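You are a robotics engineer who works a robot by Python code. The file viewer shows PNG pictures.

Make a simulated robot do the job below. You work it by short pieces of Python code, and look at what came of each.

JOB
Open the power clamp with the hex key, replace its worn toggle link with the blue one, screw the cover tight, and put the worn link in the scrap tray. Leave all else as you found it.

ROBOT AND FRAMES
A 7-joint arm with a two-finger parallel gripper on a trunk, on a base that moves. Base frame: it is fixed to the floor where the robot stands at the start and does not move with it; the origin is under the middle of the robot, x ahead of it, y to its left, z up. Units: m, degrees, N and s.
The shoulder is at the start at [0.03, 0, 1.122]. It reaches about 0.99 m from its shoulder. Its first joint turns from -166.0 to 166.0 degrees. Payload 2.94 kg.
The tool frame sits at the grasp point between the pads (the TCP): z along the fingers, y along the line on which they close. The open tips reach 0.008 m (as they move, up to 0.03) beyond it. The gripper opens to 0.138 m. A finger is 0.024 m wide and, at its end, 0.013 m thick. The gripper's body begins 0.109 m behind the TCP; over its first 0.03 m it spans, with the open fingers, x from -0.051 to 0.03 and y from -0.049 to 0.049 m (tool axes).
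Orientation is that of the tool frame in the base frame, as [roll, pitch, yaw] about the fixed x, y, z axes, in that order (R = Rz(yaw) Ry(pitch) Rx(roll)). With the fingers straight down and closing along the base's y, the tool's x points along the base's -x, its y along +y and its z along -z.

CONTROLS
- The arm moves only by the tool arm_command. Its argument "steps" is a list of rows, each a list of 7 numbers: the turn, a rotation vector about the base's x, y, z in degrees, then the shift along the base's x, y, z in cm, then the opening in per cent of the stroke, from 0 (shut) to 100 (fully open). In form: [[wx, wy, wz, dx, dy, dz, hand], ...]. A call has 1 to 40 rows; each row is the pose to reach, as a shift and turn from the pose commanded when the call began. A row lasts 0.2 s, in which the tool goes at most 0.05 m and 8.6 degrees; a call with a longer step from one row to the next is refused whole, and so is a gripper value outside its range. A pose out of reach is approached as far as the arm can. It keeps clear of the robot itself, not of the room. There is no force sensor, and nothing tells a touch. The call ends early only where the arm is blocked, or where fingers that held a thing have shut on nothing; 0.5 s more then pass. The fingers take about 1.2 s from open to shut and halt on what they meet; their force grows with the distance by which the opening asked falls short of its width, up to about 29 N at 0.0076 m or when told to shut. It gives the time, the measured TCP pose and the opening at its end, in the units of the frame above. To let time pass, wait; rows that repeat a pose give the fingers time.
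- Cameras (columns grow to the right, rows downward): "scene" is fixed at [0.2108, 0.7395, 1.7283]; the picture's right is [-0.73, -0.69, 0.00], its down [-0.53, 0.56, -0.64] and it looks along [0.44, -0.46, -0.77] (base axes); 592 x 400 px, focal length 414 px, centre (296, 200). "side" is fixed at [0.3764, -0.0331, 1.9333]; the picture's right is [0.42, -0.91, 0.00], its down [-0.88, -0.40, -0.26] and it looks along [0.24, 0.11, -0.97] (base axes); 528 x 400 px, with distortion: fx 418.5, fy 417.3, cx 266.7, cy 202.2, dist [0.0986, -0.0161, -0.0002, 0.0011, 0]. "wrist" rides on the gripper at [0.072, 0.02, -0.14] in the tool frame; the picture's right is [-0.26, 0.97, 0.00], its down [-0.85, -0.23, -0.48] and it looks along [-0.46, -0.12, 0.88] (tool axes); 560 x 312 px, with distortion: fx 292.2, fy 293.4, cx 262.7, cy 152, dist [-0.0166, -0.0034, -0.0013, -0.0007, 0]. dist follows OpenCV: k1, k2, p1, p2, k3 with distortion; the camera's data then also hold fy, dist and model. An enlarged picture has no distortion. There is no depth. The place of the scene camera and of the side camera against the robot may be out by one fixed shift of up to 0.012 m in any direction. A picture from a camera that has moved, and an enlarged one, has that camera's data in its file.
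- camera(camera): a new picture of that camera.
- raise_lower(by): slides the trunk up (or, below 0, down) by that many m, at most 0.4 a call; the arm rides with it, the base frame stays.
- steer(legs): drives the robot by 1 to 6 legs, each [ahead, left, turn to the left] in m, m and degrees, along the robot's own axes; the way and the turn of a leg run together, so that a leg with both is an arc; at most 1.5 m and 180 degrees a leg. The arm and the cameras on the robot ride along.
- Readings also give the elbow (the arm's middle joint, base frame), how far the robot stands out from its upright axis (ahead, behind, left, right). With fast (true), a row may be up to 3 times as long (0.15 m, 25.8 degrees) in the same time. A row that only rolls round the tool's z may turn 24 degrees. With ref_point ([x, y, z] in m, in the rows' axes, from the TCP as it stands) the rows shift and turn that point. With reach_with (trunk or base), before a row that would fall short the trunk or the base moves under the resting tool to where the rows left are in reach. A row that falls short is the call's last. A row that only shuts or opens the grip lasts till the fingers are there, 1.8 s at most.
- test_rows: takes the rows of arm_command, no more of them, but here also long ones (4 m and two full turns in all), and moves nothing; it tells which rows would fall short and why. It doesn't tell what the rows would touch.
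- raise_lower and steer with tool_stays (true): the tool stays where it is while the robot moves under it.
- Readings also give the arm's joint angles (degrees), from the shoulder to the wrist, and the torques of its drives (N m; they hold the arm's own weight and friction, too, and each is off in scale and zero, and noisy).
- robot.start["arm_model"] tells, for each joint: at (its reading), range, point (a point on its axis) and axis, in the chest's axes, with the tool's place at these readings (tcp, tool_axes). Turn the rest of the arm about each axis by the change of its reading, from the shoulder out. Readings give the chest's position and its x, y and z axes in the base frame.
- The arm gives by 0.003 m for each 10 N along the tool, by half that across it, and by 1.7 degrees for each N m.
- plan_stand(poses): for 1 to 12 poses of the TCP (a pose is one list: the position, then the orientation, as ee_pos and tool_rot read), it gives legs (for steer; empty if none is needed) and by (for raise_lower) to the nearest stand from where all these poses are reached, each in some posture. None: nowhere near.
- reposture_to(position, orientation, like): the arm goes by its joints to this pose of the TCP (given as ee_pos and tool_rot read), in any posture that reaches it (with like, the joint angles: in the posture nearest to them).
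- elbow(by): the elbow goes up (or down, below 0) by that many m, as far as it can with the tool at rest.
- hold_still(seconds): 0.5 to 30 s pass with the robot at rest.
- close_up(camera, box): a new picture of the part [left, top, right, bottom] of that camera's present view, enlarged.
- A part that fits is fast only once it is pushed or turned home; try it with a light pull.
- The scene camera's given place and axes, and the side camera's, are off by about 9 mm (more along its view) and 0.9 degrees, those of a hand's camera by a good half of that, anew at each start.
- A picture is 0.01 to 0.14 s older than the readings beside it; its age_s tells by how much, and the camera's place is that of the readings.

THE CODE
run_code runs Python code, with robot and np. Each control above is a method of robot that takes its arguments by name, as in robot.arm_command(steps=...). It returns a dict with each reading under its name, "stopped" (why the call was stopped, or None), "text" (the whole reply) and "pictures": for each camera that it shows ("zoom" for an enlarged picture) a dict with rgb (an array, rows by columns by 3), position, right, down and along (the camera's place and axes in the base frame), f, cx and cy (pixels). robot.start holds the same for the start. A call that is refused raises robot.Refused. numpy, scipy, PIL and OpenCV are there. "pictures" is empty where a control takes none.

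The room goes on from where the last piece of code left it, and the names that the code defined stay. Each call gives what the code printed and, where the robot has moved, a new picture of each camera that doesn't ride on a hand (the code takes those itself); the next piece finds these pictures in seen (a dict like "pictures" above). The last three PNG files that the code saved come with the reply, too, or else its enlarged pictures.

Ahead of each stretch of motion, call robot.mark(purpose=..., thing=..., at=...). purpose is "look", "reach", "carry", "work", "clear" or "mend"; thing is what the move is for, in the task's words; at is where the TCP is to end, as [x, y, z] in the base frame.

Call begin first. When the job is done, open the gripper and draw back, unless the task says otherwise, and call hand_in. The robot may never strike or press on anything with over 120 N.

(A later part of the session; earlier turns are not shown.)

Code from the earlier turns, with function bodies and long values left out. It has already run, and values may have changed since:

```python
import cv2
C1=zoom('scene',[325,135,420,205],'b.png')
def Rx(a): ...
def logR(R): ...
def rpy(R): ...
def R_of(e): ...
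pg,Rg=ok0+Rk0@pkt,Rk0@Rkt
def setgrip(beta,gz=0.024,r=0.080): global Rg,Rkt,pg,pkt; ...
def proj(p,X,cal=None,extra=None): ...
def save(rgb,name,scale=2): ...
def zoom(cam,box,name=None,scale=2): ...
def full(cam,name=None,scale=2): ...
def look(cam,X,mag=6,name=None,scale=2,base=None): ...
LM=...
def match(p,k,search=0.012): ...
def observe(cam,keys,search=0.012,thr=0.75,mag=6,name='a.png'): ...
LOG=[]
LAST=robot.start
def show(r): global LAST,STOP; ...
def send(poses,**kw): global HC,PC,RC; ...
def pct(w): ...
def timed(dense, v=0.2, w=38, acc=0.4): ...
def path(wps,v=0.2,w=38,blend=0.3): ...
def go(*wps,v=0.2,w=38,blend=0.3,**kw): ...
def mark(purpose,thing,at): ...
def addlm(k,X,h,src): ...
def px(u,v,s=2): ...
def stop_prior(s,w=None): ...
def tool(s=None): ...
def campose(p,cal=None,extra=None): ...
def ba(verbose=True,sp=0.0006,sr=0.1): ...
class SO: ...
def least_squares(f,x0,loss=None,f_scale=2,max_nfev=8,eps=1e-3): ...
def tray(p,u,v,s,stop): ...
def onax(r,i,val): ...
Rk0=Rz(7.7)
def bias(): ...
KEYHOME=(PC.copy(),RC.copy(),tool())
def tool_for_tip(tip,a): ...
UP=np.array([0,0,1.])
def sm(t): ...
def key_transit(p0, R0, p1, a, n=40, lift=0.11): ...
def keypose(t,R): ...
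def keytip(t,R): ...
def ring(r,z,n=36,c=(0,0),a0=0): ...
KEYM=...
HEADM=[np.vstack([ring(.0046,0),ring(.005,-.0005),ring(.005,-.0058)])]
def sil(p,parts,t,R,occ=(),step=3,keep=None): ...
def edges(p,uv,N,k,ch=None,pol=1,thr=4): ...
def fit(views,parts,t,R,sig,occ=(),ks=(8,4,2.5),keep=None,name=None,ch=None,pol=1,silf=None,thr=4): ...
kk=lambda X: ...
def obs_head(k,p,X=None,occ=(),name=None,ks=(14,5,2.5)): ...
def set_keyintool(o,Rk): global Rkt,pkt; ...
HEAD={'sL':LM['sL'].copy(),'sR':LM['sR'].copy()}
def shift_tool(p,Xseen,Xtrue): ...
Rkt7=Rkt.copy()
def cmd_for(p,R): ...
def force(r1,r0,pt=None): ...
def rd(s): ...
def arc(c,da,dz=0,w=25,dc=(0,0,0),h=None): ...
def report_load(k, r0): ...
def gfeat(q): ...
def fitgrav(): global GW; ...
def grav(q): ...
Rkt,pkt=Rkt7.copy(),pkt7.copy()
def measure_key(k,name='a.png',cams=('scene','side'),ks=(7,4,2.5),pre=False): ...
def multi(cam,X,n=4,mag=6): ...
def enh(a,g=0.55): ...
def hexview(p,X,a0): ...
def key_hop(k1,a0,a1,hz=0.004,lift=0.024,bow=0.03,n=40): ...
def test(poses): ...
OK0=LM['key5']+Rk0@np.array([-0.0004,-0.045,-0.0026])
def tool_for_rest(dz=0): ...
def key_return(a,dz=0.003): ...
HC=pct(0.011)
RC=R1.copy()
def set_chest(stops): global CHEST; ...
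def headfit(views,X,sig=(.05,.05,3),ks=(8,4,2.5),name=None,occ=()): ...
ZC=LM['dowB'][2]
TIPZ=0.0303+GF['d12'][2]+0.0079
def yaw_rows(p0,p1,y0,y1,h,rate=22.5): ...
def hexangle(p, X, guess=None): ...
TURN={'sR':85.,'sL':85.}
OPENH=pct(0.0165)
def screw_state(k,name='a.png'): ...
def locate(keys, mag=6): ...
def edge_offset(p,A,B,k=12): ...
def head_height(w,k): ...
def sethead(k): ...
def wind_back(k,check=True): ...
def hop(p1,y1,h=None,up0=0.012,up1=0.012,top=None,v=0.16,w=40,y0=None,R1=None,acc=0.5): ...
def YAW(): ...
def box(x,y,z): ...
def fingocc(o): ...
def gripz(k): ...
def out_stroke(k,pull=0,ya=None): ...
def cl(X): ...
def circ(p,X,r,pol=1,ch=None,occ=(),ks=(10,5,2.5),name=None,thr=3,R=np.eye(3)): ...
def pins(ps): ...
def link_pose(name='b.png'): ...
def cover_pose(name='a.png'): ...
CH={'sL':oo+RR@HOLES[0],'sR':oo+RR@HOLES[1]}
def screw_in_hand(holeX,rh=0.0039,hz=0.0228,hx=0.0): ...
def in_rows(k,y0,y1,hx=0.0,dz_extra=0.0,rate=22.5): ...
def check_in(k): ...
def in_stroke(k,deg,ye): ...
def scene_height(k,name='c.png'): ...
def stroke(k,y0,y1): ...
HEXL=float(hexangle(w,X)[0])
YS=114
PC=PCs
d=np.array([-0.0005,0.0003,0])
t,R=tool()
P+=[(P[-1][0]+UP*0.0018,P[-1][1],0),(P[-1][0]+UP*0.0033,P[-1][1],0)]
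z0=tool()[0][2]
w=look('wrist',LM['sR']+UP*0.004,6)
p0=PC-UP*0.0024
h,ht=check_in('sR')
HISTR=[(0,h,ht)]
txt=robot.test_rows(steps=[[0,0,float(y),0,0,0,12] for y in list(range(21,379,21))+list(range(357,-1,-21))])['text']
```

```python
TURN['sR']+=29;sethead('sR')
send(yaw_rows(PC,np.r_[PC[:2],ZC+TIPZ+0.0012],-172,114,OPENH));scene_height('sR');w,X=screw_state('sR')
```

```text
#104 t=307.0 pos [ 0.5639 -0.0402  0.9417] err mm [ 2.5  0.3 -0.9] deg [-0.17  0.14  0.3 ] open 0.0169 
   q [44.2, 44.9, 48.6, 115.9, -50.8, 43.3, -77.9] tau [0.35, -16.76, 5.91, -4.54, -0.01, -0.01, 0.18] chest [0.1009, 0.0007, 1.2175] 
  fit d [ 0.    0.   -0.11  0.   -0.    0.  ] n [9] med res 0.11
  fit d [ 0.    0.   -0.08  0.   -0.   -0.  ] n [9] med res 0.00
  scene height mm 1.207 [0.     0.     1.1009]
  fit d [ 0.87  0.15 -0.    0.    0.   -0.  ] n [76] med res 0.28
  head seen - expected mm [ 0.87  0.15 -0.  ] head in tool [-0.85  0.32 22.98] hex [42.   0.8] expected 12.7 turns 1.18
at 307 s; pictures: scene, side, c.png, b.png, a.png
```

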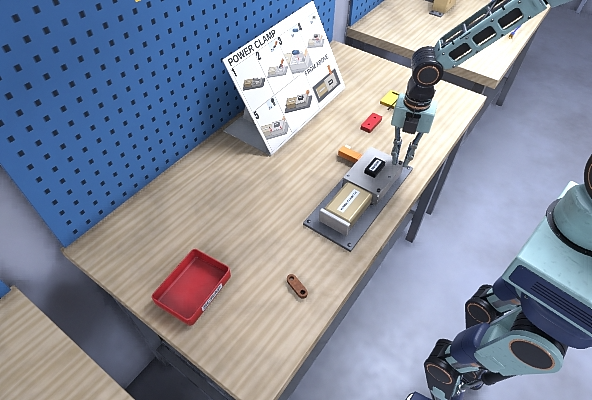

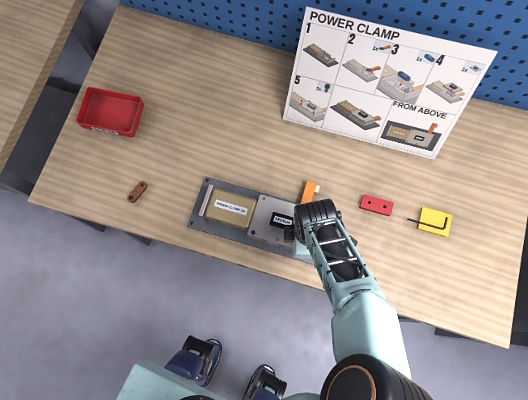

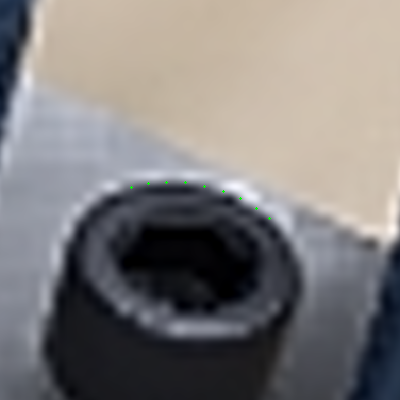

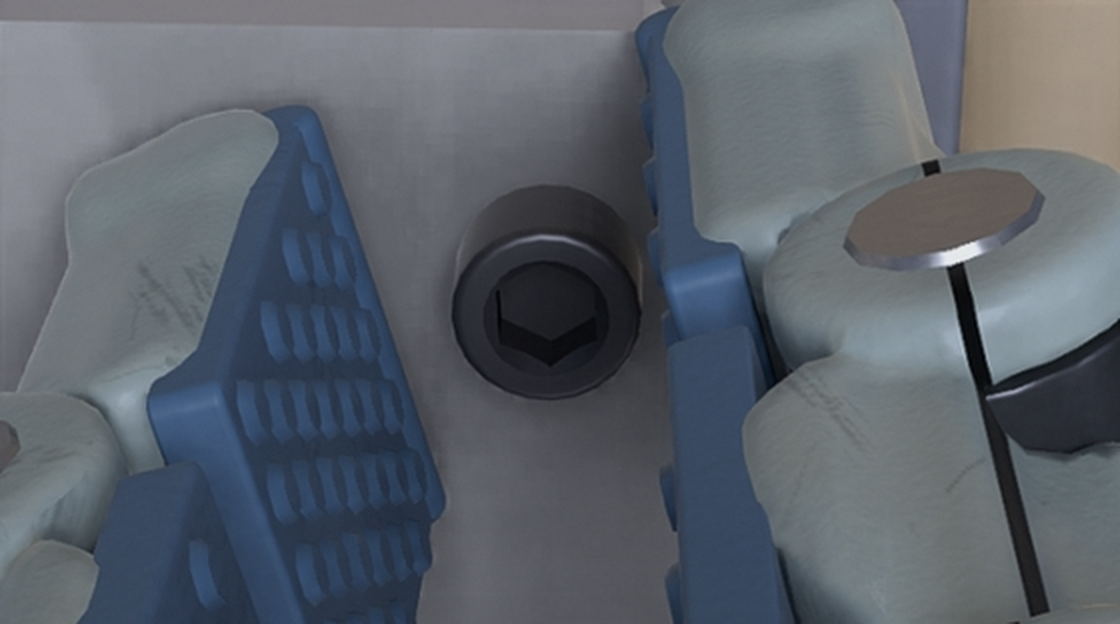

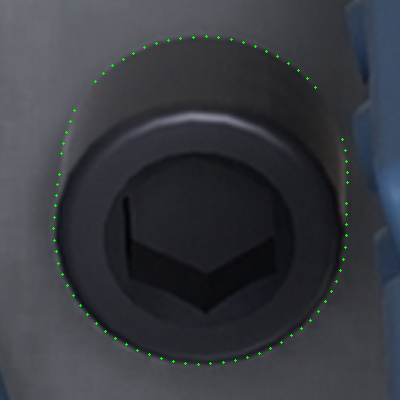

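```python
import inspect
print(PC,rpy(RC),HC,OPENH,TURN,HEAD,HEXL)
```

```text
[ 0.5614 -0.0405  0.9426] [180.   0. -66.] 11.956521739130434 11.956521739130434 {'sR': 425.0, 'sL': 57.39999999999998} {'sL': array([0.5455, 0.0823, 0.9188]), 'sR': array([ 0.5619, -0.0407,  0.9198])} 40.05955505371094
at 307 s; pictures: none, as the robot has not moved
```

```python
mark('work','right cover screw',PC)
send(yaw_rows(PC,PC,114,206,OPENH))
stroke('sR',206,-172)
w,X=screw_state('sR')
save(hexview(w,X,hexangle(w,X)[0]),'c.png',1)
```

```text
#105 t=308.5 pos [ 0.5635 -0.04    0.9417] err mm [ 2.1  0.5 -0.9] deg [-0.27  0.09  0.1 ] open 0.0169 
   q [53.8, 55.8, 63.4, 116.2, -65.5, 54.7, -159.9] tau [0.36, -17.02, 8.63, -3.5, 0.1, -0.1, 0.21] chest [0.1008, 0.0008, 1.2179] 
#106 t=313.5 pos [ 0.5637 -0.0424  0.9416] err mm [ 2.3 -1.9 -0.3] deg [ 0.   0.  -0.1] open 0.0169 
   q [-10.9, 35.1, -19.6, 116.0, 21.3, 32.4, 148.5] tau [-0.54, -18.98, -3.45, -4.58, -0.03, -0.11, 0.16] chest [0.1009, 0.0007, 1.2177] 
  fit d [ 0.46  0.07 -0.    0.    0.   -0.  ] n [62] med res 0.38
  head seen - expected mm [ 0.46  0.07 -0.  ] head in tool [-0.68 -0.42 22.98] hex [8.4 0.5] expected 54.7 turns 0.13
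at 314 s; pictures: scene, side, b.png, a.png, c.png
```

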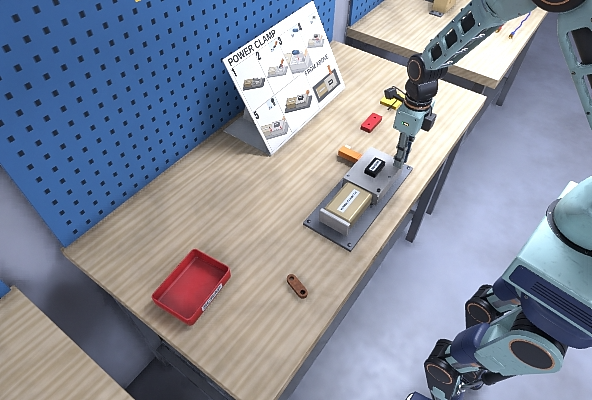

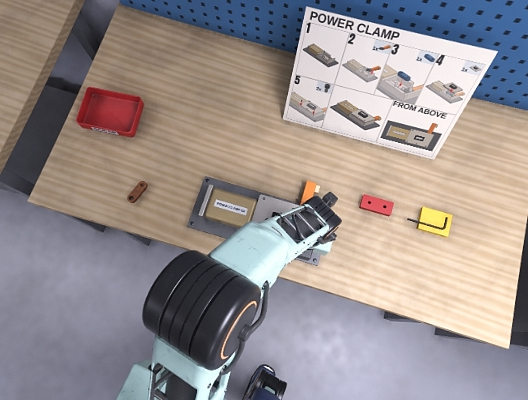

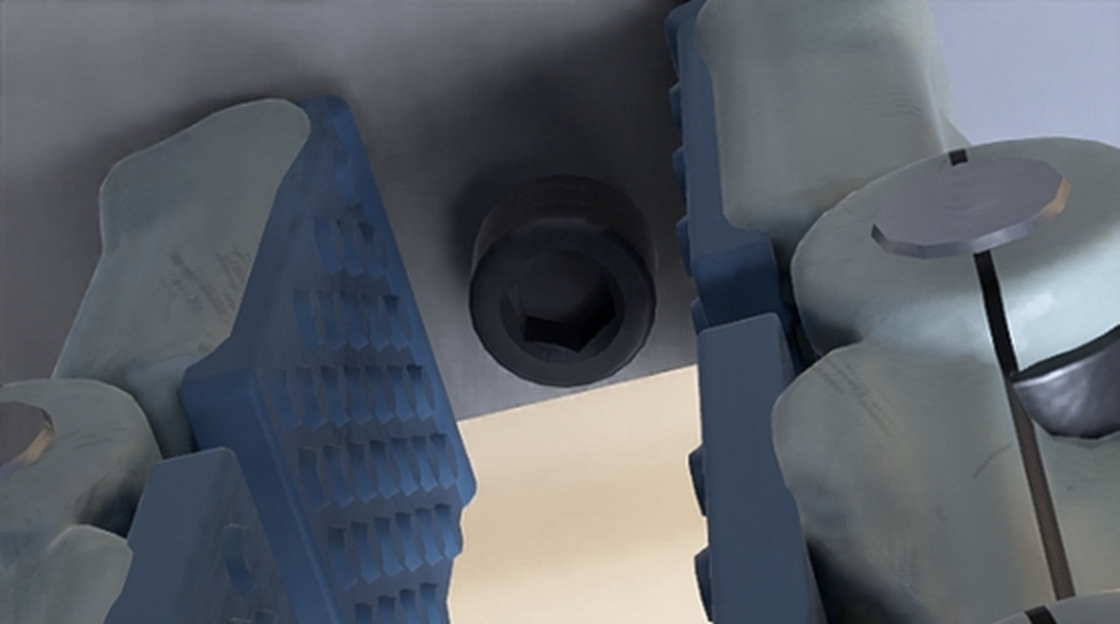

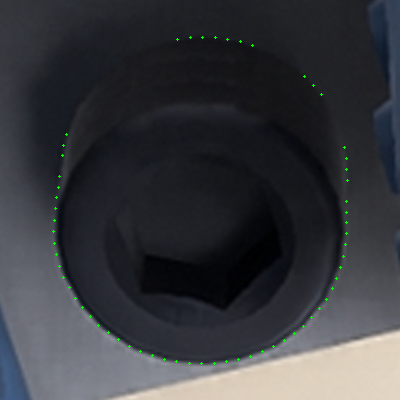

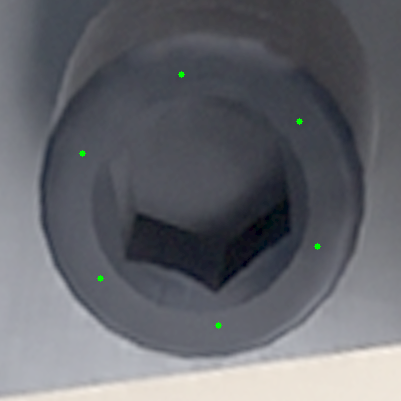

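```python
HEXR=hexangle(w,X)[0];print(HEXR)
for L in LOG[:32]:
    r=L['r'];print(L['stop'],np.round(L['PC'],4),np.round(rpy(L['RC']),1),'meas',r['ee_pos'],'open',r['opening'],'q',r['joint angles'],'ch',r['chest position'])
print(LAST['text'])
```

```text
8.395355
0 [0.3136 0.2528 1.1319] [180.   0. 180.] meas [0.3133, 0.2528, 1.1309] open 0.138 q [-6.7, 0.5, 35.2, 107.9, -0.3, 71.6, 42.0] ch [0.0004, 0.0015, 1.1213]
1 [0.3136 0.2528 1.1319] [180.   0. 180.] meas [0.3141, 0.2526, 1.1309] open 0.138 q [-8.3, 7.2, 35.7, 118.1, -5.0, 56.3, 46.5] ch [-0.0002, -0.0, 1.215]
2 [0.54 0.03 1.03] [-180.    0. -130.] meas [0.5406, 0.0285, 1.03] open 0.0119 q [17.7, 35.2, 28.1, 97.8, -19.9, 52.0, -31.7] ch [0.0007, 0.0004, 1.2145]
3 [ 0.7063 -0.2693  0.952 ] [-149.8   -6.9  -86.2] meas [0.7028, -0.2691, 0.9513] open 0.0119 q [45.9, 59.7, 34.4, 78.8, -45.2, 22.6, -91.5] ch [-0.0001, -0.0006, 1.2157]
4 [ 0.7339 -0.2696  0.9047] [-149.8   -6.9  -86.3] meas [0.7334, -0.2694, 0.9031] open 0.0102 q [41.9, 68.1, 33.2, 69.1, -45.9, 23.1, -92.7] ch [-0.0, -0.0006, 1.2157]
5 [ 0.7393 -0.2702  0.8947] [-149.6   -7.   -86.5] meas [0.7382, -0.2713, 0.8953] open 0.0102 q [40.7, 69.3, 32.0, 67.7, -46.3, 22.2, -91.7] ch [-0.0001, -0.0009, 1.2157]
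6 [ 0.7401 -0.2704  0.8934] [-149.6   -7.   -86.5] meas [0.7387, -0.2704, 0.8949] open 0.005 q [40.7, 69.6, 32.1, 67.4, -46.3, 22.3, -91.8] ch [-0.0001, -0.0007, 1.2156]
7 [ 0.5152 -0.1096  0.9688] [119.9  -4.1  74.9] meas [0.5167, -0.1085, 0.9695] open 0.005 q [80.0, 88.2, 64.5, 143.9, 6.8, -72.6, 13.8] ch [-0.0002, 0.0006, 1.2172]
8 [ 0.5139 -0.1099  0.9628] [119.4  -3.9  74.9] meas [0.5148, -0.1099, 0.9642] open 0.005 q [79.8, 88.9, 63.1, 143.8, 5.0, -73.5, 14.1] ch [-0.0002, 0.0006, 1.2172]
9 [ 0.5139 -0.108   0.9622] [119.4  -3.9  74.9] meas [0.5134, -0.1091, 0.9621] open 0.005 q [79.5, 89.1, 62.9, 144.0, 4.7, -74.1, 14.2] ch [-0.0002, 0.0006, 1.2172]
10 [ 0.5147 -0.108   0.961 ] [119.4  -3.9  74.9] meas [0.5147, -0.1081, 0.9623] open 0.005 q [79.3, 89.3, 62.8, 143.6, 4.6, -73.9, 14.3] ch [-0.0002, 0.0006, 1.2172]
11 [ 0.5146 -0.1083  0.958 ] [119.4  -3.9  74.9] meas [0.5128, -0.1089, 0.9607] open 0.005 q [79.7, 89.7, 62.2, 143.6, 3.5, -73.7, 14.7] ch [-0.0007, 0.0004, 1.2173]
12 [ 0.5141 -0.109   0.959 ] [119.4  -3.9  74.9] meas [0.5137, -0.1081, 0.9589] open 0.005 q [79.4, 89.5, 62.3, 143.5, 4.1, -73.9, 14.4] ch [0.0, 0.0007, 1.2171]
13 [ 0.5347 -0.1195  0.9582] [119.4  -3.9  90.9] meas [0.5334, -0.12, 0.9582] open 0.005 q [87.3, 82.6, 61.0, 137.0, 0.0, -43.1, 11.1] ch [-0.0001, 0.0007, 1.2172]
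14 [ 0.6305 -0.0884  0.9585] [119.4  -3.9 165.6] meas [0.6299, -0.0892, 0.9594] open 0.005 q [57.8, 89.3, 65.5, 60.4, -11.0, 69.6, -8.5] ch [-0.0002, 0.0007, 1.2172]
15 [0.4629 0.0887 0.9656] [119.8  -4.1  15.6] meas [0.4626, 0.0871, 0.9658] open 0.005 q [0.3, 72.8, 55.6, 104.2, 88.7, -112.6, 83.1] ch [-0.0001, -0.0001, 1.2153]
16 [0.4633 0.0883 0.9613] [119.8  -4.1  15.6] meas [0.4625, 0.0883, 0.9609] open 0.005 q [-3.6, 68.9, 49.3, 103.9, 92.7, -106.4, 83.3] ch [-0.0002, 0.0007, 1.218]
17 [0.4627 0.088  0.9588] [119.8  -4.1  15.6] meas [0.4618, 0.0887, 0.9587] open 0.005 q [-6.8, 65.9, 44.5, 103.8, 95.9, -102.0, 83.0] ch [-0.0004, -0.0001, 1.2162]
18 [0.4627 0.0764 0.9588] [119.8  -4.1  23.6] meas [0.4626, 0.0766, 0.9592] open 0.005 q [-7.8, 61.1, 40.6, 111.9, 92.5, -95.6, 83.1] ch [-0.0, -0.0001, 1.2159]
19 [ 0.5394 -0.001   0.959 ] [119.8  -4.1 105.6] meas [0.5397, -0.0007, 0.9591] open 0.005 q [24.3, 45.8, 10.3, 138.4, -29.3, -59.6, 85.0] ch [-0.0003, -0.0003, 1.2159]
20 [ 0.7395 -0.2711  0.8972] [-151.4   -7.6  -86.1] meas [0.7398, -0.2732, 0.8965] open 0.005 q [14.5, 66.4, -16.3, 65.7, -133.1, -25.6, 28.1] ch [-0.0001, -0.0002, 1.2166]
21 [ 0.7393 -0.2693  0.8958] [-151.4   -7.6  -86.1] meas [0.739, -0.2709, 0.8957] open 0.005 q [14.3, 66.2, -16.3, 66.1, -132.9, -25.1, 28.0] ch [-0.0003, -0.0001, 1.2166]
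22 [ 0.6996 -0.2576  0.9732] [-151.4   -7.6  -86.1] meas [0.6997, -0.2585, 0.9732] open 0.0201 q [12.6, 52.2, -17.3, 80.7, -132.2, -25.7, 24.4] ch [-0.0002, -0.0001, 1.2166]
23 [ 0.6996 -0.2576  0.9732] [-151.4   -7.6  -86.1] meas [0.6998, -0.2589, 0.9731] open 0.0201 q [25.8, 40.3, -3.2, 103.0, -126.4, -13.7, 6.2] ch [0.1005, -0.0004, 1.2169]
24 [ 0.562  -0.0407  1.0036] [180.   0.  20.] meas [0.5615, -0.0412, 1.0033] open 0.0201 q [3.6, 25.7, -2.0, 115.7, 1.3, 38.4, 153.8] ch [0.1007, -0.0005, 1.2173]
25 [ 0.5619 -0.0407  0.9422] [180.   0.  12.] meas [0.5617, -0.041, 0.942] open 0.017 q [0.7, 33.6, -5.7, 116.0, 6.3, 30.8, 157.1] ch [0.1009, -0.0006, 1.2166]
26 [ 0.5616 -0.0404  0.9431] [180.   0. -30.] meas [0.5614, -0.0409, 0.9432] open 0.0086 q [53.2, 54.8, 62.3, 116.0, -63.8, 53.7, -105.3] ch [0.1008, -0.0005, 1.2167]
27 [ 0.5616 -0.0404  0.9431] [180.   0.  10.] meas [0.5614, -0.0405, 0.9427] open 0.0169 q [-0.5, 33.5, -7.1, 116.2, 8.0, 30.7, 158.1] ch [0.1008, -0.0003, 1.2172]
28 [ 0.5615 -0.0407  0.9452] [180.   0. -20.] meas [0.5615, -0.0398, 0.9428] open 0.0095 q [53.6, 55.5, 63.0, 116.3, -65.3, 54.3, -114.1] ch [0.1011, -0.0001, 1.2179]
29 [ 0.5615 -0.0407  0.9424] [180.   0.  10.] meas [0.5614, -0.0397, 0.9425] open 0.0168 q [-0.3, 33.6, -7.0, 116.2, 8.0, 30.8, 157.7] ch [0.1009, -0.0002, 1.217]
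30 [ 0.5615 -0.0407  0.9452] [180.   0. -20.] meas [0.5615, -0.0399, 0.9433] open 0.0097 q [53.5, 55.1, 62.8, 116.2, -64.6, 54.1, -114.6] ch [0.1013, -0.0003, 1.2166]
31 [ 0.5615 -0.0407  0.9424] [180.   0.  10.] meas [0.5624, -0.0411, 0.9437] open 0.0169 q [-1.7, 33.8, -8.8, 116.0, 9.9, 31.0, 156.1] ch [0.1008, 0.0003, 1.218]
clock: 313.5
ee_pos: [0.5637, -0.0424, 0.9416]
tool_rot: [-180.0, 0.0, 7.9]
opening: 0.0169
joint angles: [-10.9, 35.1, -19.6, 116.0, 21.3, 32.4, 148.5]
joint torques: [-0.54, -18.98, -3.45, -4.58, -0.03, -0.11, 0.16]
elbow: [0.3632, 0.0336, 1.4942]
joints allow a turn about the tool's z of: [60.0, -360.0]
trunk travel left (down, up): [-0.437, 0.016]
robot x, y, heading: [0.1021, 0.0005, -0.3]
stands out: [0.561, 0.283, 0.283, 0.283]
chest position: [0.1009, 0.0007, 1.2177]
chest axes: [[1.0, 0.0, 0.0], [0.0, 1.0, 0.0], [0.0, 0.0, 1.0]]
at 314 s; pictures: none, as the robot has not moved
```

```python
p=PC+UP*0.07
mark('clear','right cover screw',p)
go((p,RC,OPENH),v=0.15)
ok0=OK0;setgrip(8,0.020,0.079);print(pg,rpy(Rg),KEYHOME)
mark('reach','hex key',pg)
r=robot.steer(legs=[[-0.10,0,0]],tool_stays=True);show(r);print(r['text'])
PC=np.array(r['ee_pos']);RC=R_of(r['tool_rot'])
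save(np.hstack([look('scene',HEAD[k],12)['rgb'] for k in ('sL','sR')]),'a.png',1)
```

```text
#107 t=314.9 pos [ 0.5603 -0.0384  1.0133] err mm [-1.1  2.1  1.4] deg [-0.1  -0.01  0.  ] open 0.0169 
   q [-15.4, 26.6, -24.6, 115.3, 16.5, 41.4, 152.6] tau [0.08, -16.63, -3.57, -6.3, -0.02, 0.0, 0.16] chest [0.1009, 0.0007, 1.2177] 
[ 0.7396 -0.2704  0.8932] [-149.7568   -6.9225  -86.3196] (array([ 0.7401, -0.2704,  0.8934]), array([[ 0.0598, -0.857 ,  0.5118],
       [-0.9908, -0.1134, -0.0742],
       [ 0.1217, -0.5027, -0.8559]]), (array([ 0.7396, -0.2705,  0.8939]), array([[ 0.057 , -0.8572,  0.5119],
       [-0.9905, -0.1127, -0.0785],
       [ 0.125 , -0.5026, -0.8555]])))
#108 t=317.4 pos [ 0.5613 -0.0378  1.0119] err mm [-0.1  2.7 -0. ] deg [0.09 0.11 0.1 ] open 0.0169 
   q [-11.6, 38.9, -22.1, 93.4, 17.7, 51.3, 154.8] tau [-0.15, -21.63, -4.25, -6.62, 0.08, -0.2, 0.13] chest [0.0003, 0.0003, 1.2165] 
clock: 317.4
ee_pos: [0.5613, -0.0378, 1.0119]
tool_rot: [-179.9, 0.1, 8.1]
opening: 0.0169
joint angles: [-11.6, 38.9, -22.1, 93.4, 17.7, 51.3, 154.8]
joint torques: [-0.15, -21.63, -4.25, -6.62, 0.08, -0.2, 0.13]
elbow: [0.2823, 0.0385, 1.4777]
trunk travel left (down, up): [-0.438, 0.016]
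robot x, y, heading: [-0.0043, 0.0029, -0.1]
stands out: [0.659, 0.283, 0.283, 0.283]
chest position: [0.0003, 0.0003, 1.2165]
chest axes: [[1.0, 0.0018, 0.0005], [-0.0018, 1.0, -0.0001], [-0.0005, 0.0001, 1.0]]
at 317 s; pictures: scene, side, a.png
```

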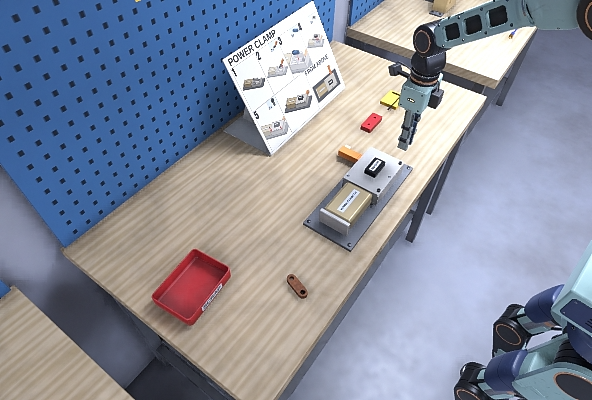

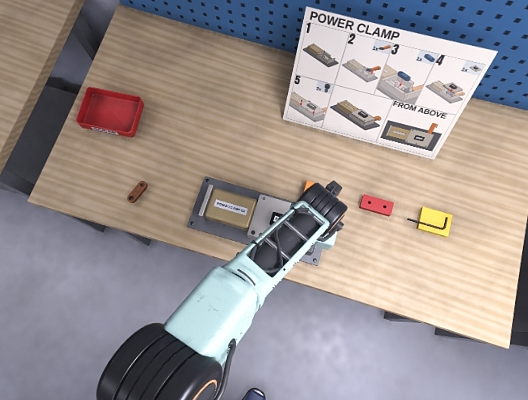

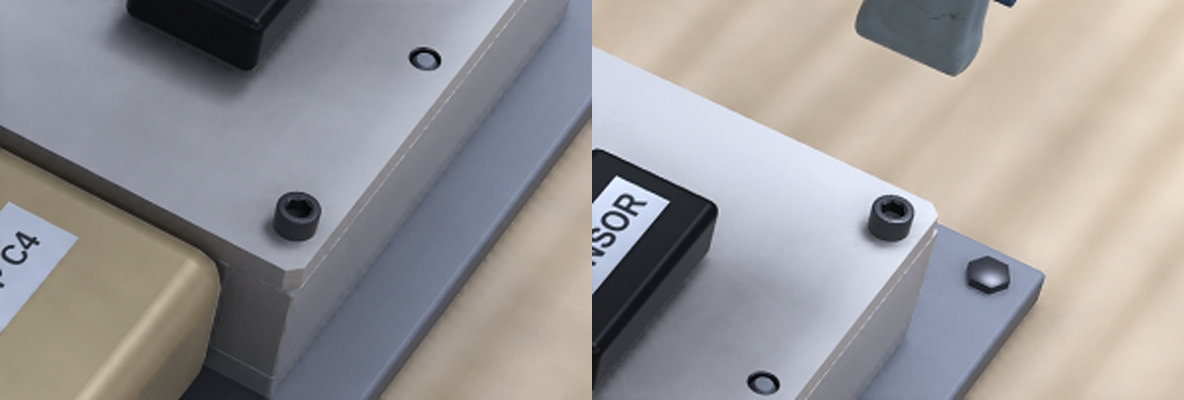

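```python
set_chest([108]);tool()
def heights(n=4):
    out={}
    ims=[]
    for k in ('sL','sR'):
        c=multi('scene',LM[k],n);keep=lambda V:V[2]>-0.003
        X0,_=fit([C1],HEADM,LM[k],np.eye(3),[.3,.3,3,.01,.01,.01],ks=(8,5,3),keep=keep)
        X,_=fit([c],HEADM,X0,np.eye(3),[.001,.001,3,.001,.001,.001],ks=(8,5,3),keep=keep)
        out[k]=round((X-X0)[2]*1000,3)
        for p in (C1,c):
            u,v=proj(p,LM[k]-UP*0.003);S=8
            ims.append(cv2.warpAffine(p['rgb'],np.array([[S,0,150-u*S],[0,S,150-v*S]],float),(300,300),flags=cv2.INTER_CUBIC))
    save(np.hstack(ims),'a.png',1);print(out);return out
heights()
vs=[look(c,OK0+Rk0@[0.012,0.04,0],6) for c in ('scene','side')]
o,Rk=fit(vs,KEYM,OK0,Rk0,[2,2,.05,.05,.05,2],name='b.png',ks=(8,5,3))
print(OK0,o,rpy(Rk))
```

```text
chest [0.0005 0.0006 1.2176 0.026 ]
  fit d [-0.01 -0.01  0.   -0.   -0.    0.  ] n [22] med res 0.12
  fit d [-0.   -0.    0.12 -0.   -0.    0.  ] n [22] med res 0.12
  fit d [ 0.01  0.01 -0.15 -0.   -0.   -0.  ] n [22] med res 0.10
  fit d [-0.   -0.    0.04 -0.    0.   -0.  ] n [22] med res 0.12
{'sL': np.float64(0.119), 'sR': np.float64(0.039)}
  fit d [-0.38  1.16  0.   -0.   -0.   -0.45] n [63, 102] med res 0.12
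[ 0.7603 -0.3501  0.8761] [ 0.7599 -0.349   0.8761] [-0.002  -0.0013  7.2478]
at 317 s; pictures: a.png, b.png
```

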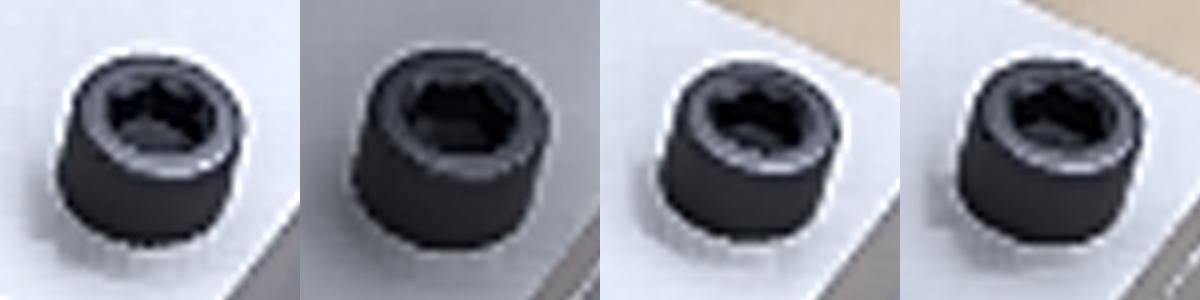

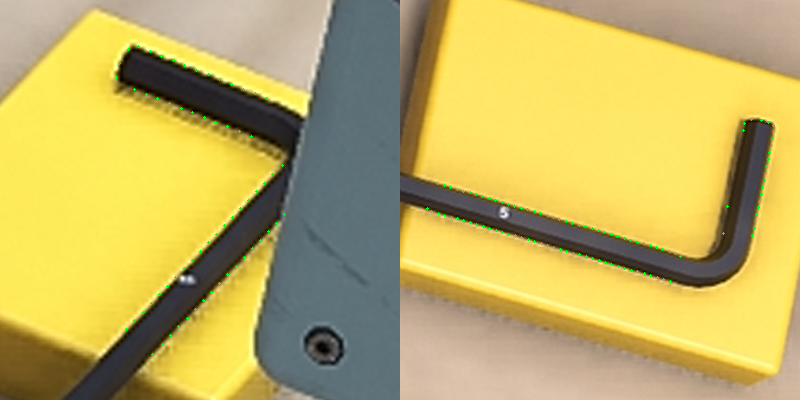

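```python
OKN,RkN=o.copy(),Rk.copy()
pg,Rg=OKN+RkN@pkt,RkN@Rkt
p1=pg-Rg[:,2]*0.06
mark('reach','hex key',pg)
r=robot.reposture_to(position=[float(x) for x in p1],orientation=[float(x) for x in rpy(Rg)],like=[45.9,59.7,34.4,78.8,-45.2,22.6,-91.5])
PC,RC=p1.copy(),Rg.copy();show(r);print(r['text'])
tool();full('wrist','a.png')
vs=[look('wrist',OKN+RkN@[0,0.07,0],3),look('wrist',OKN+RkN@[0.01,0.02,0],3),look('scene',OKN+RkN@[0.012,0.04,0],6),look('side',OKN+RkN@[0.012,0.04,0],6)]
o,Rk=fit([v for v in vs[:2] if v is not None],KEYM,OKN,RkN,[2,2,.05,.05,.05,1],name='b.png',ks=(14,7,3))
print(o,rpy(Rk),bias())
```

```text
#109 t=322.8 pos [ 0.7092 -0.2654  0.9438] err mm [-0.1 -0.9 -0.9] deg [ 0.02  0.05 -0.03] open 0.0169 
   q [44.4, 60.3, 33.1, 78.2, -46.1, 21.8, -89.2] tau [0.38, -25.9, 5.85, -6.42, -0.02, -1.02, 0.18] chest [0.0005, -0.0001, 1.2167] 
clock: 322.8
ee_pos: [0.7092, -0.2654, 0.9438]
tool_rot: [-149.8, -6.9, -86.8]
opening: 0.0169
joint angles: [44.4, 60.3, 33.1, 78.2, -46.1, 21.8, -89.2]
joint torques: [0.38, -25.9, 5.85, -6.42, -0.02, -1.02, 0.18]
elbow: [0.2788, -0.2114, 1.3712]
trunk travel left (down, up): [-0.438, 0.016]
robot x, y, heading: [-0.0041, 0.0029, -0.1]
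stands out: [0.741, 0.283, 0.283, 0.352]
chest position: [0.0005, -0.0001, 1.2167]
chest axes: [[1.0, 0.0017, 0.0001], [-0.0017, 1.0, 0.0001], [-0.0001, -0.0001, 1.0]]
  fit d [-0.91  0.98  0.   -0.   -0.   -0.09] n [40, 109] med res 0.22
[ 0.759  -0.348   0.8761] [-0.0043 -0.0038  7.1577] (array([-0.0001, -0.0004,  0.0001]), array([ 0.0213,  0.0115, -0.0537]))
at 323 s; pictures: scene, side, a.png, b.png
```

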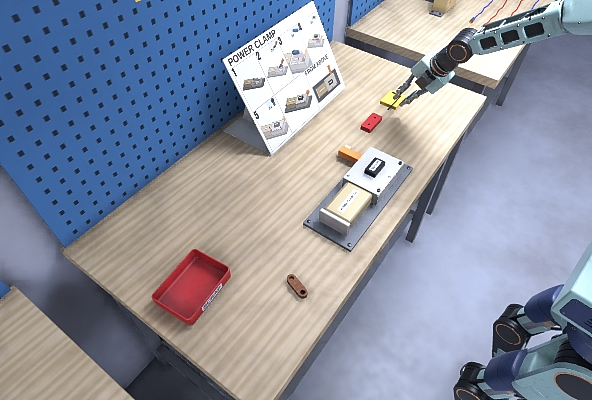

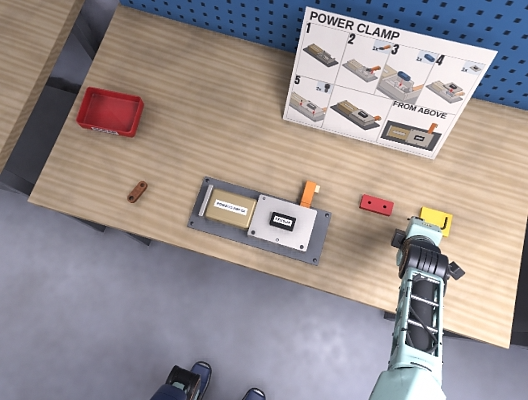

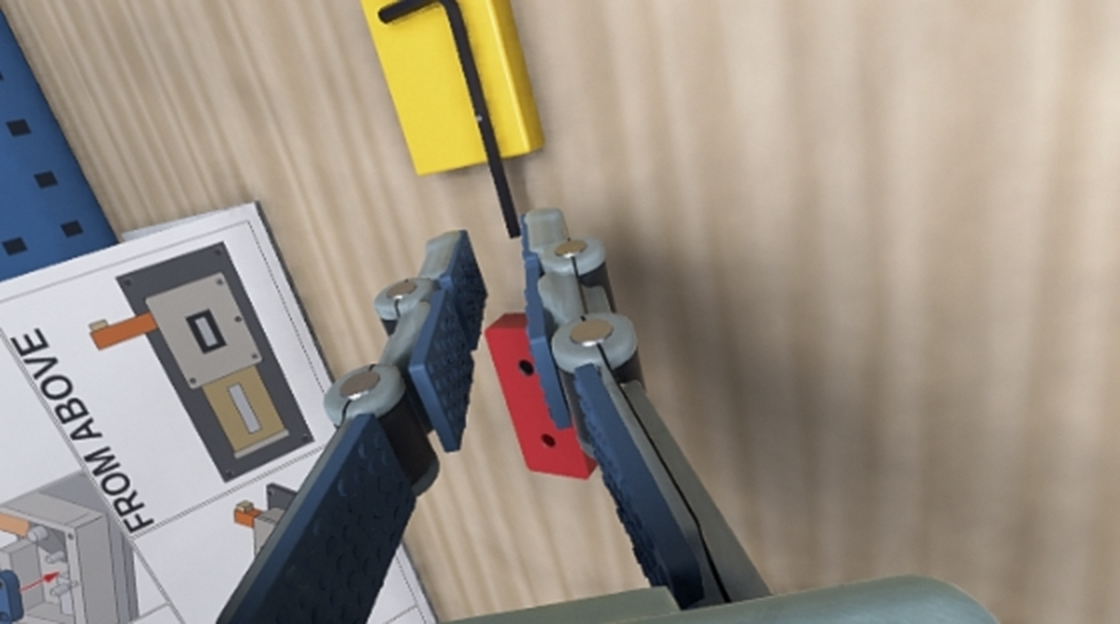

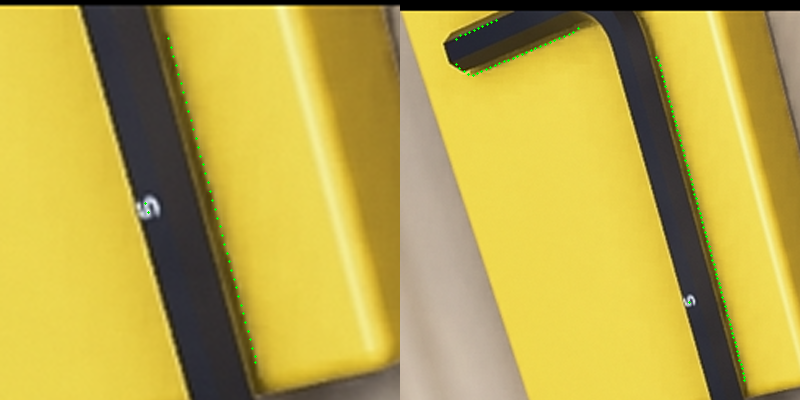

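```python
v=zoom('wrist',[160,0,400,134])
im=cv2.resize(v['rgb'],None,fx=2,fy=2,interpolation=cv2.INTER_CUBIC)
for V in KEYM:
    uv=proj(v,OKN+V@RkN.T)*2+0.5;h=cv2.convexHull(uv.astype(np.float32))
    cv2.polylines(im,[np.round(h*8).astype(np.int32)],True,(0,255,0),1,cv2.LINE_AA,3)
save(im,'a.png',1)
```

```text
at 323 s; pictures: a.png
```

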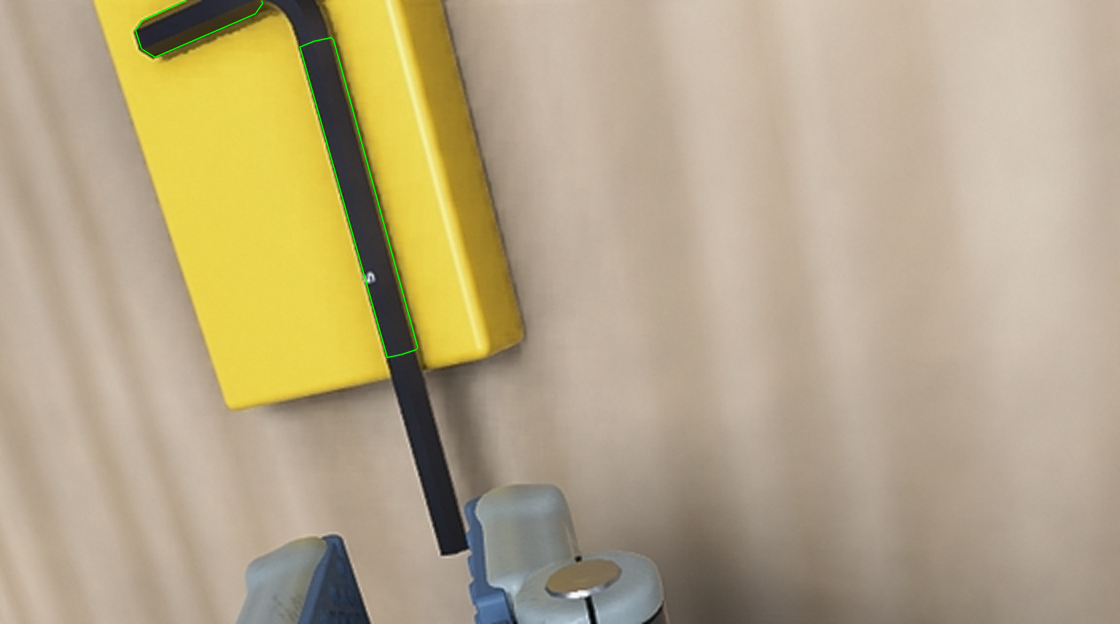

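```python
pq=pg+[0.0003,0,0.0004]
mark('reach','hex key',pq)
go((pq-Rg[:,2]*0.03,Rg,pct(0.0092)),(pq,Rg,pct(0.0092)),v=0.05)
t,R=tool();print('tool-pg mm',((t-pg)*1000).round(2),'in tool',(R.T@(pg-t)*1000).round(2))
v=zoom('wrist',[160,30,400,164],'a.png')
```

```text
#110 t=324.8 pos [ 0.7402 -0.2699  0.8944] err mm [ 0.1 -0.8  0.8] deg [0.1  0.35 0.13] open 0.0094 
   q [40.9, 70.0, 32.9, 66.9, -46.5, 23.4, -91.9] tau [0.01, -27.77, 5.35, -6.53, -0.07, -1.02, 0.2] chest [0.0005, -0.0, 1.2167] 
tool-pg mm [0.83 0.64 1.54] in tool [0.41 1.54 0.95]
at 325 s; pictures: scene, side, a.png
```

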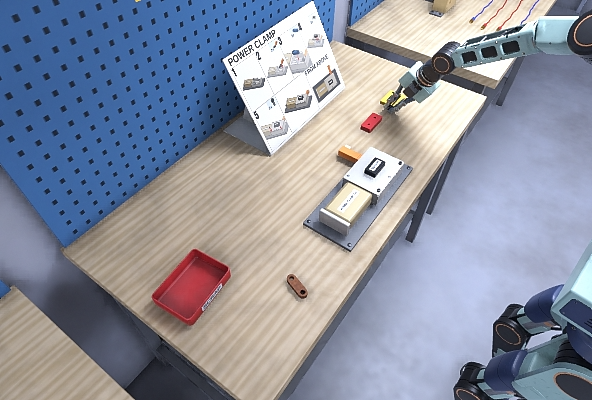

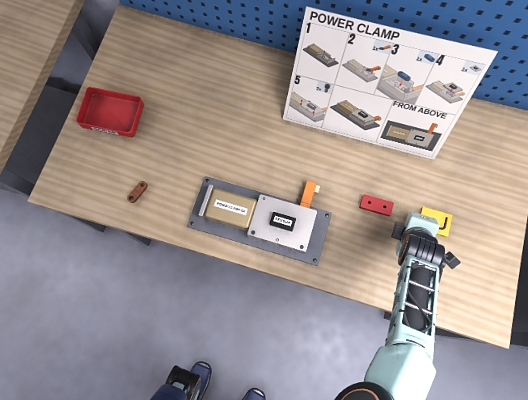

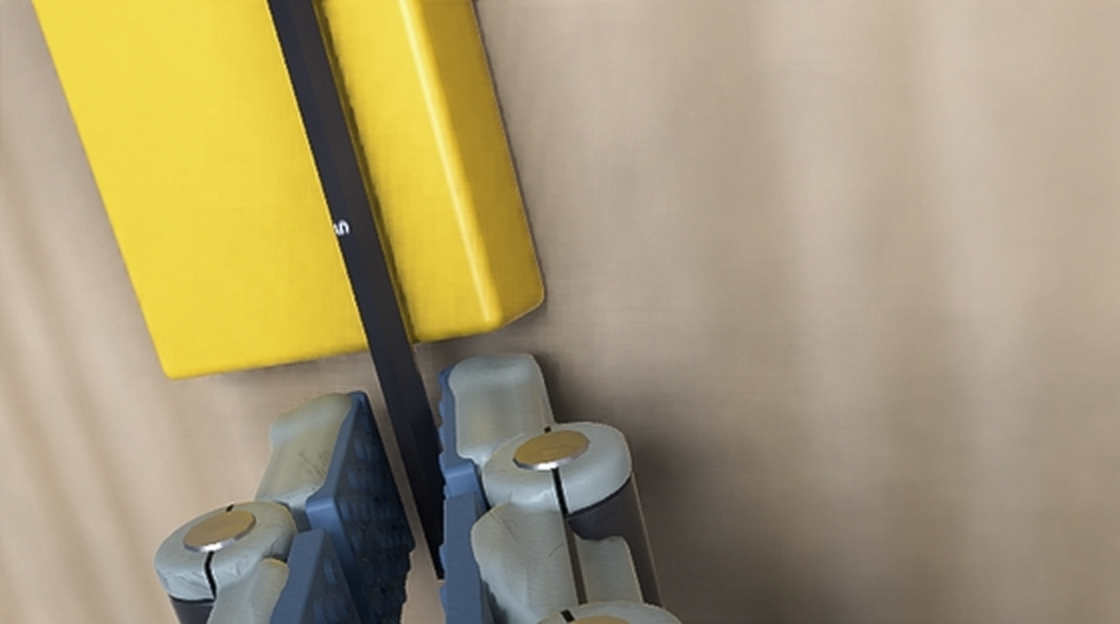

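```python
p=PC+Rg[:,1]*0.0009
send([(p,RC,HC),(p,RC,0)])
t,R=tool();print('in tool',(R.T@(pg-t)*1000).round(2))
v=zoom('wrist',[160,0,400,134])
im=cv2.resize(v['rgb'],None,fx=2,fy=2,interpolation=cv2.INTER_CUBIC)
for V in KEYM:
    uv=proj(v,OKN+V@RkN.T)*2+0.5;h=cv2.convexHull(uv.astype(np.float32))
    cv2.polylines(im,[np.round(h*8).astype(np.int32)],True,(0,255,0),1,cv2.LINE_AA,3)
save(im,'a.png',1)
Rkt=RkN.T@R;pkt=RkN.T@(t-OKN);print(pkt,logR(Rkt.T@Rkt7))
TURN['sR']=10;TURN['sL']=40;sethead('sR');sethead('sL')
aR=HEXR-60
p1,R1=tool_for_tip(HEAD['sR']+UP*0.005,aR)
P=timed(key_transit(PC,RC,p1,aR),v=0.15,w=40);print(len(P),p1,rpy(R1));test(P)
print(np.round([keytip(p,R) for p,R,h in P],3))
```

```text
#111 t=325.5 pos [ 0.7396 -0.2696  0.8938] err mm [ 0.3 -0.4  0.6] deg [0.1  0.35 0.13] open 0.0049 
   q [41.1, 69.9, 32.8, 67.0, -46.5, 23.3, -91.9] tau [0.27, -26.96, 6.43, -6.88, 0.03, -0.86, 0.1] chest [0.0006, -0.0, 1.2167] 
in tool [-1.01  0.24  0.75]
[-0.0101  0.0809  0.018 ] [-0.1391  0.4249 -0.3338]
26 [ 0.598  -0.1153  0.9668] [119.4935  -3.9543 135.2096]
every row is in reach
[[ 0.792 -0.344  0.883]
 [ 0.79  -0.344  0.903]
 [ 0.774 -0.348  0.914]
 [ 0.758 -0.349  0.923]
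 [ 0.74  -0.346  0.93 ]
 [ 0.721 -0.341  0.937]
 [ 0.702 -0.333  0.943]
 [ 0.682 -0.323  0.948]
 [ 0.663 -0.311  0.952]
 [ 0.644 -0.296  0.955]
 [ 0.626 -0.28   0.958]
 [ 0.61  -0.262  0.96 ]
 [ 0.594 -0.243  0.961]
 [ 0.58  -0.223  0.962]
 [ 0.568 -0.202  0.962]
 [ 0.558 -0.182  0.962]
 [ 0.55  -0.161  0.961]
 [ 0.545 -0.141  0.959]
 [ 0.541 -0.121  0.957]
 [ 0.54  -0.103  0.954]
 [ 0.541 -0.086  0.951]
 [ 0.544 -0.071  0.947]
 [ 0.55  -0.058  0.942]
 [ 0.557 -0.047  0.938]
 [ 0.562 -0.041  0.931]
 [ 0.562 -0.041  0.924]]
at 326 s; pictures: scene, side, a.png
```

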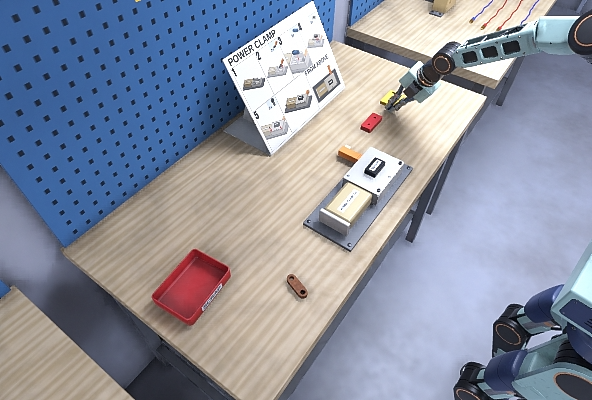

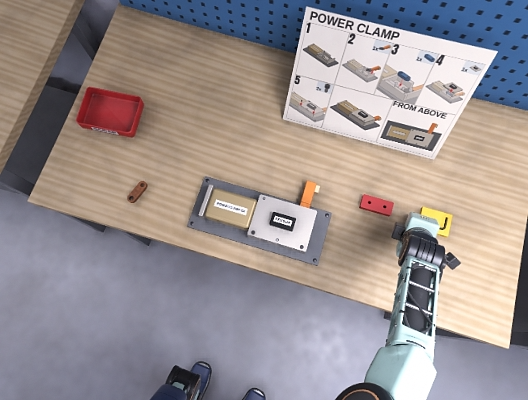

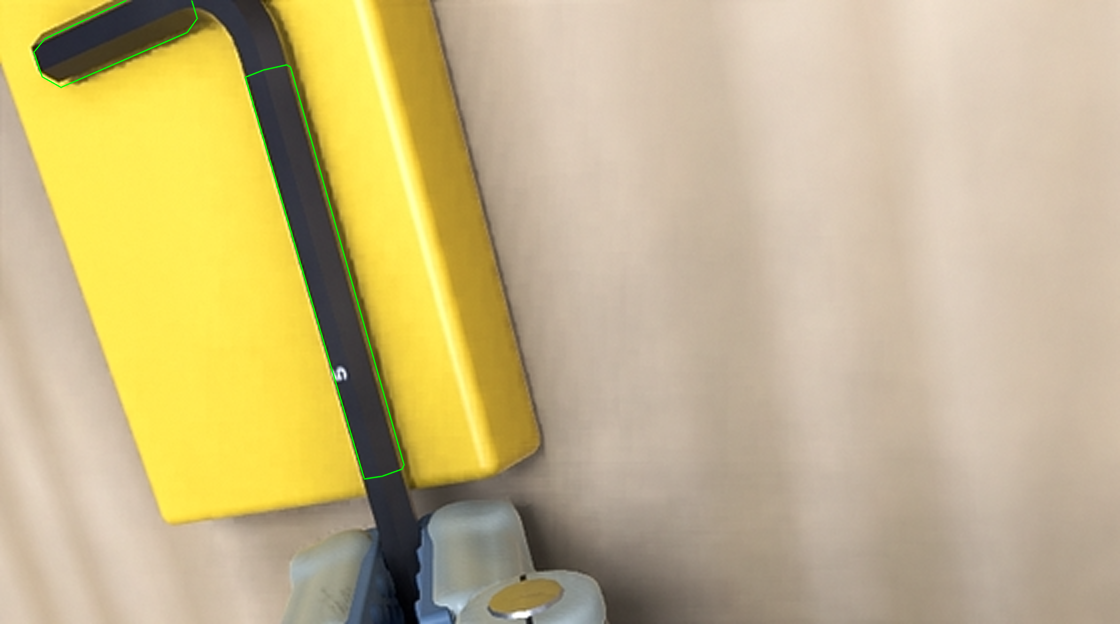

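```python
KEYHOME2=(PC.copy(),RC.copy(),tool())
mark('carry','hex key',p1)
send(P)
o,Rk,a=measure_key('sR');report_load('sR',None);R_free=LAST
```

```text
#112 t=331.2 pos [ 0.5973 -0.1147  0.9683] err mm [-0.7  0.6  1.5] deg [ 0.03 -0.1  -0.12] open 0.0049 
   q [72.4, 70.5, 50.9, 99.3, 28.0, 29.5, -25.4] tau [-0.33, -20.82, 10.61, -2.55, 0.64, 0.85, 0.21] chest [0.0021, -0.0003, 1.2177] 
  fit d [-0.28  0.78 -0.    0.   -0.    0.  ] n [93] med res 0.57
  fit d [-0.65 -0.16  0.62  0.11  0.35 -0.06] n [112, 228, 69, 80] med res 0.13
tip-head mm [-1.02  0.71  6.89] a -51.8 tilt [0.22 0.31 0.  ] grip r=79 in tool [-0.6 -0.  20.1] key in tool rot [ 0.   0.5 -0. ]
dtau [-0.53 -0.17  0.21 -0.47 -0.18  0.1   0.04] F [-0.8  0.4 -0.2] M [-0.03 -0.26 -0.38]
at 331 s; pictures: scene, side, b.png, a.png
```

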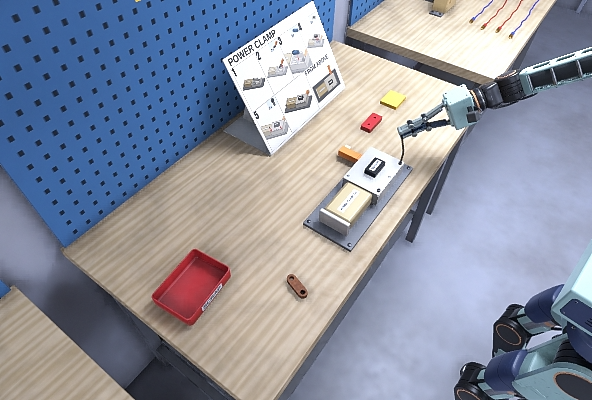

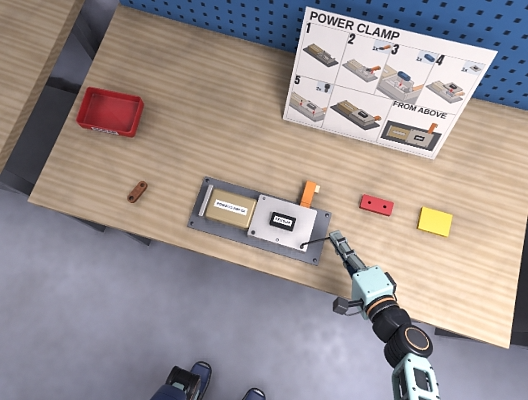

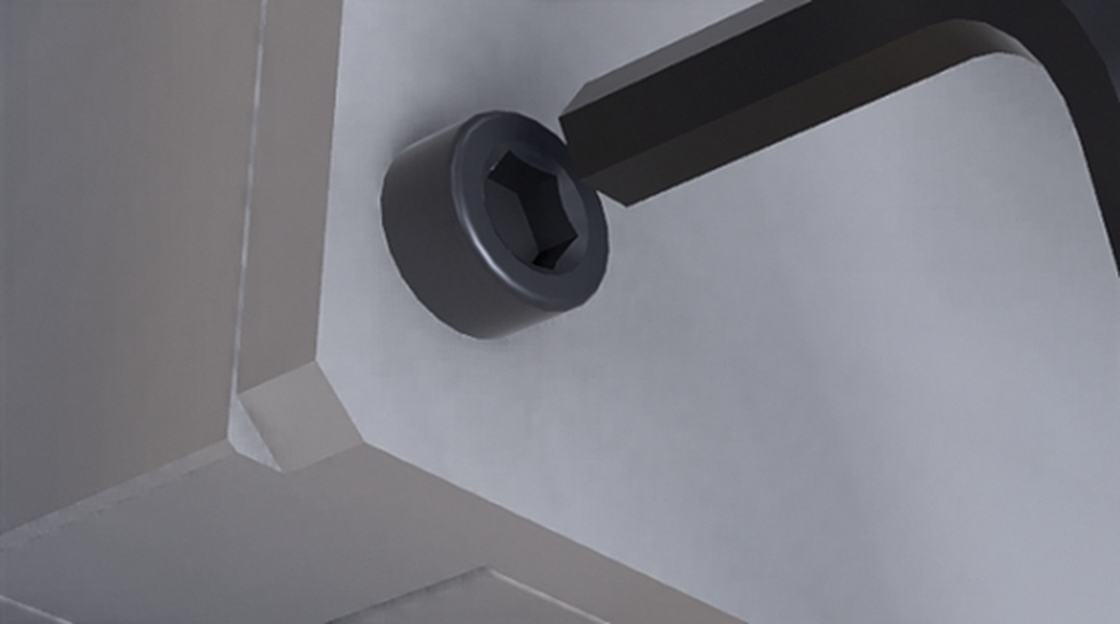

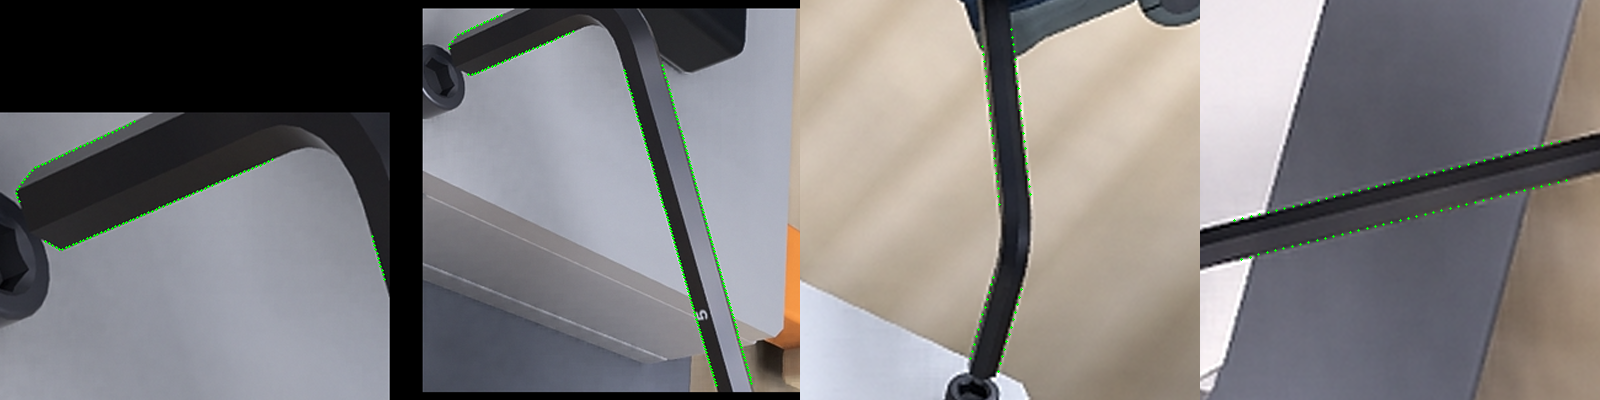

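```python
p=PC+np.array([0.9,-0.65,-6.6])*1e-3
mark('work','right cover screw',p-UP*0.004)
go((p,RC,0),v=0.02)
o,Rk,a=measure_key('sR');report_load('sR',None);R_free=LAST
```

```text
#113 t=332.4 pos [ 0.5992 -0.1164  0.959 ] err mm [ 0.3 -0.5 -1.2] deg [0.03 0.18 0.1 ] open 0.0049 
   q [72.0, 71.5, 50.4, 98.5, 27.7, 29.6, -25.8] tau [0.05, -20.09, 11.24, -2.11, 0.7, 0.58, 0.13] chest [0.0022, -0.0004, 1.2177] 
  fit d [-0.16  0.12 -0.    0.   -0.   -0.  ] n [86] med res 0.48
  fit d [-0.25 -0.28  0.37  0.31 -0.23  0.02] n [73, 211, 62, 78] med res 0.12
tip-head mm [-0.03 -0.02 -0.94] a -51.6 tilt [ 0.5   0.21 -0.  ] grip r=79 in tool [-0.6  0.  19.7] key in tool rot [-0.4  0.6  0. ]
dtau [-0.15  0.7   0.84 -0.12 -0.12 -0.18 -0.04] F [-1.3 -0.5  0.7] M [ 0.02 -0.04 -0.13]
at 332 s; pictures: scene, side, b.png, a.png
```

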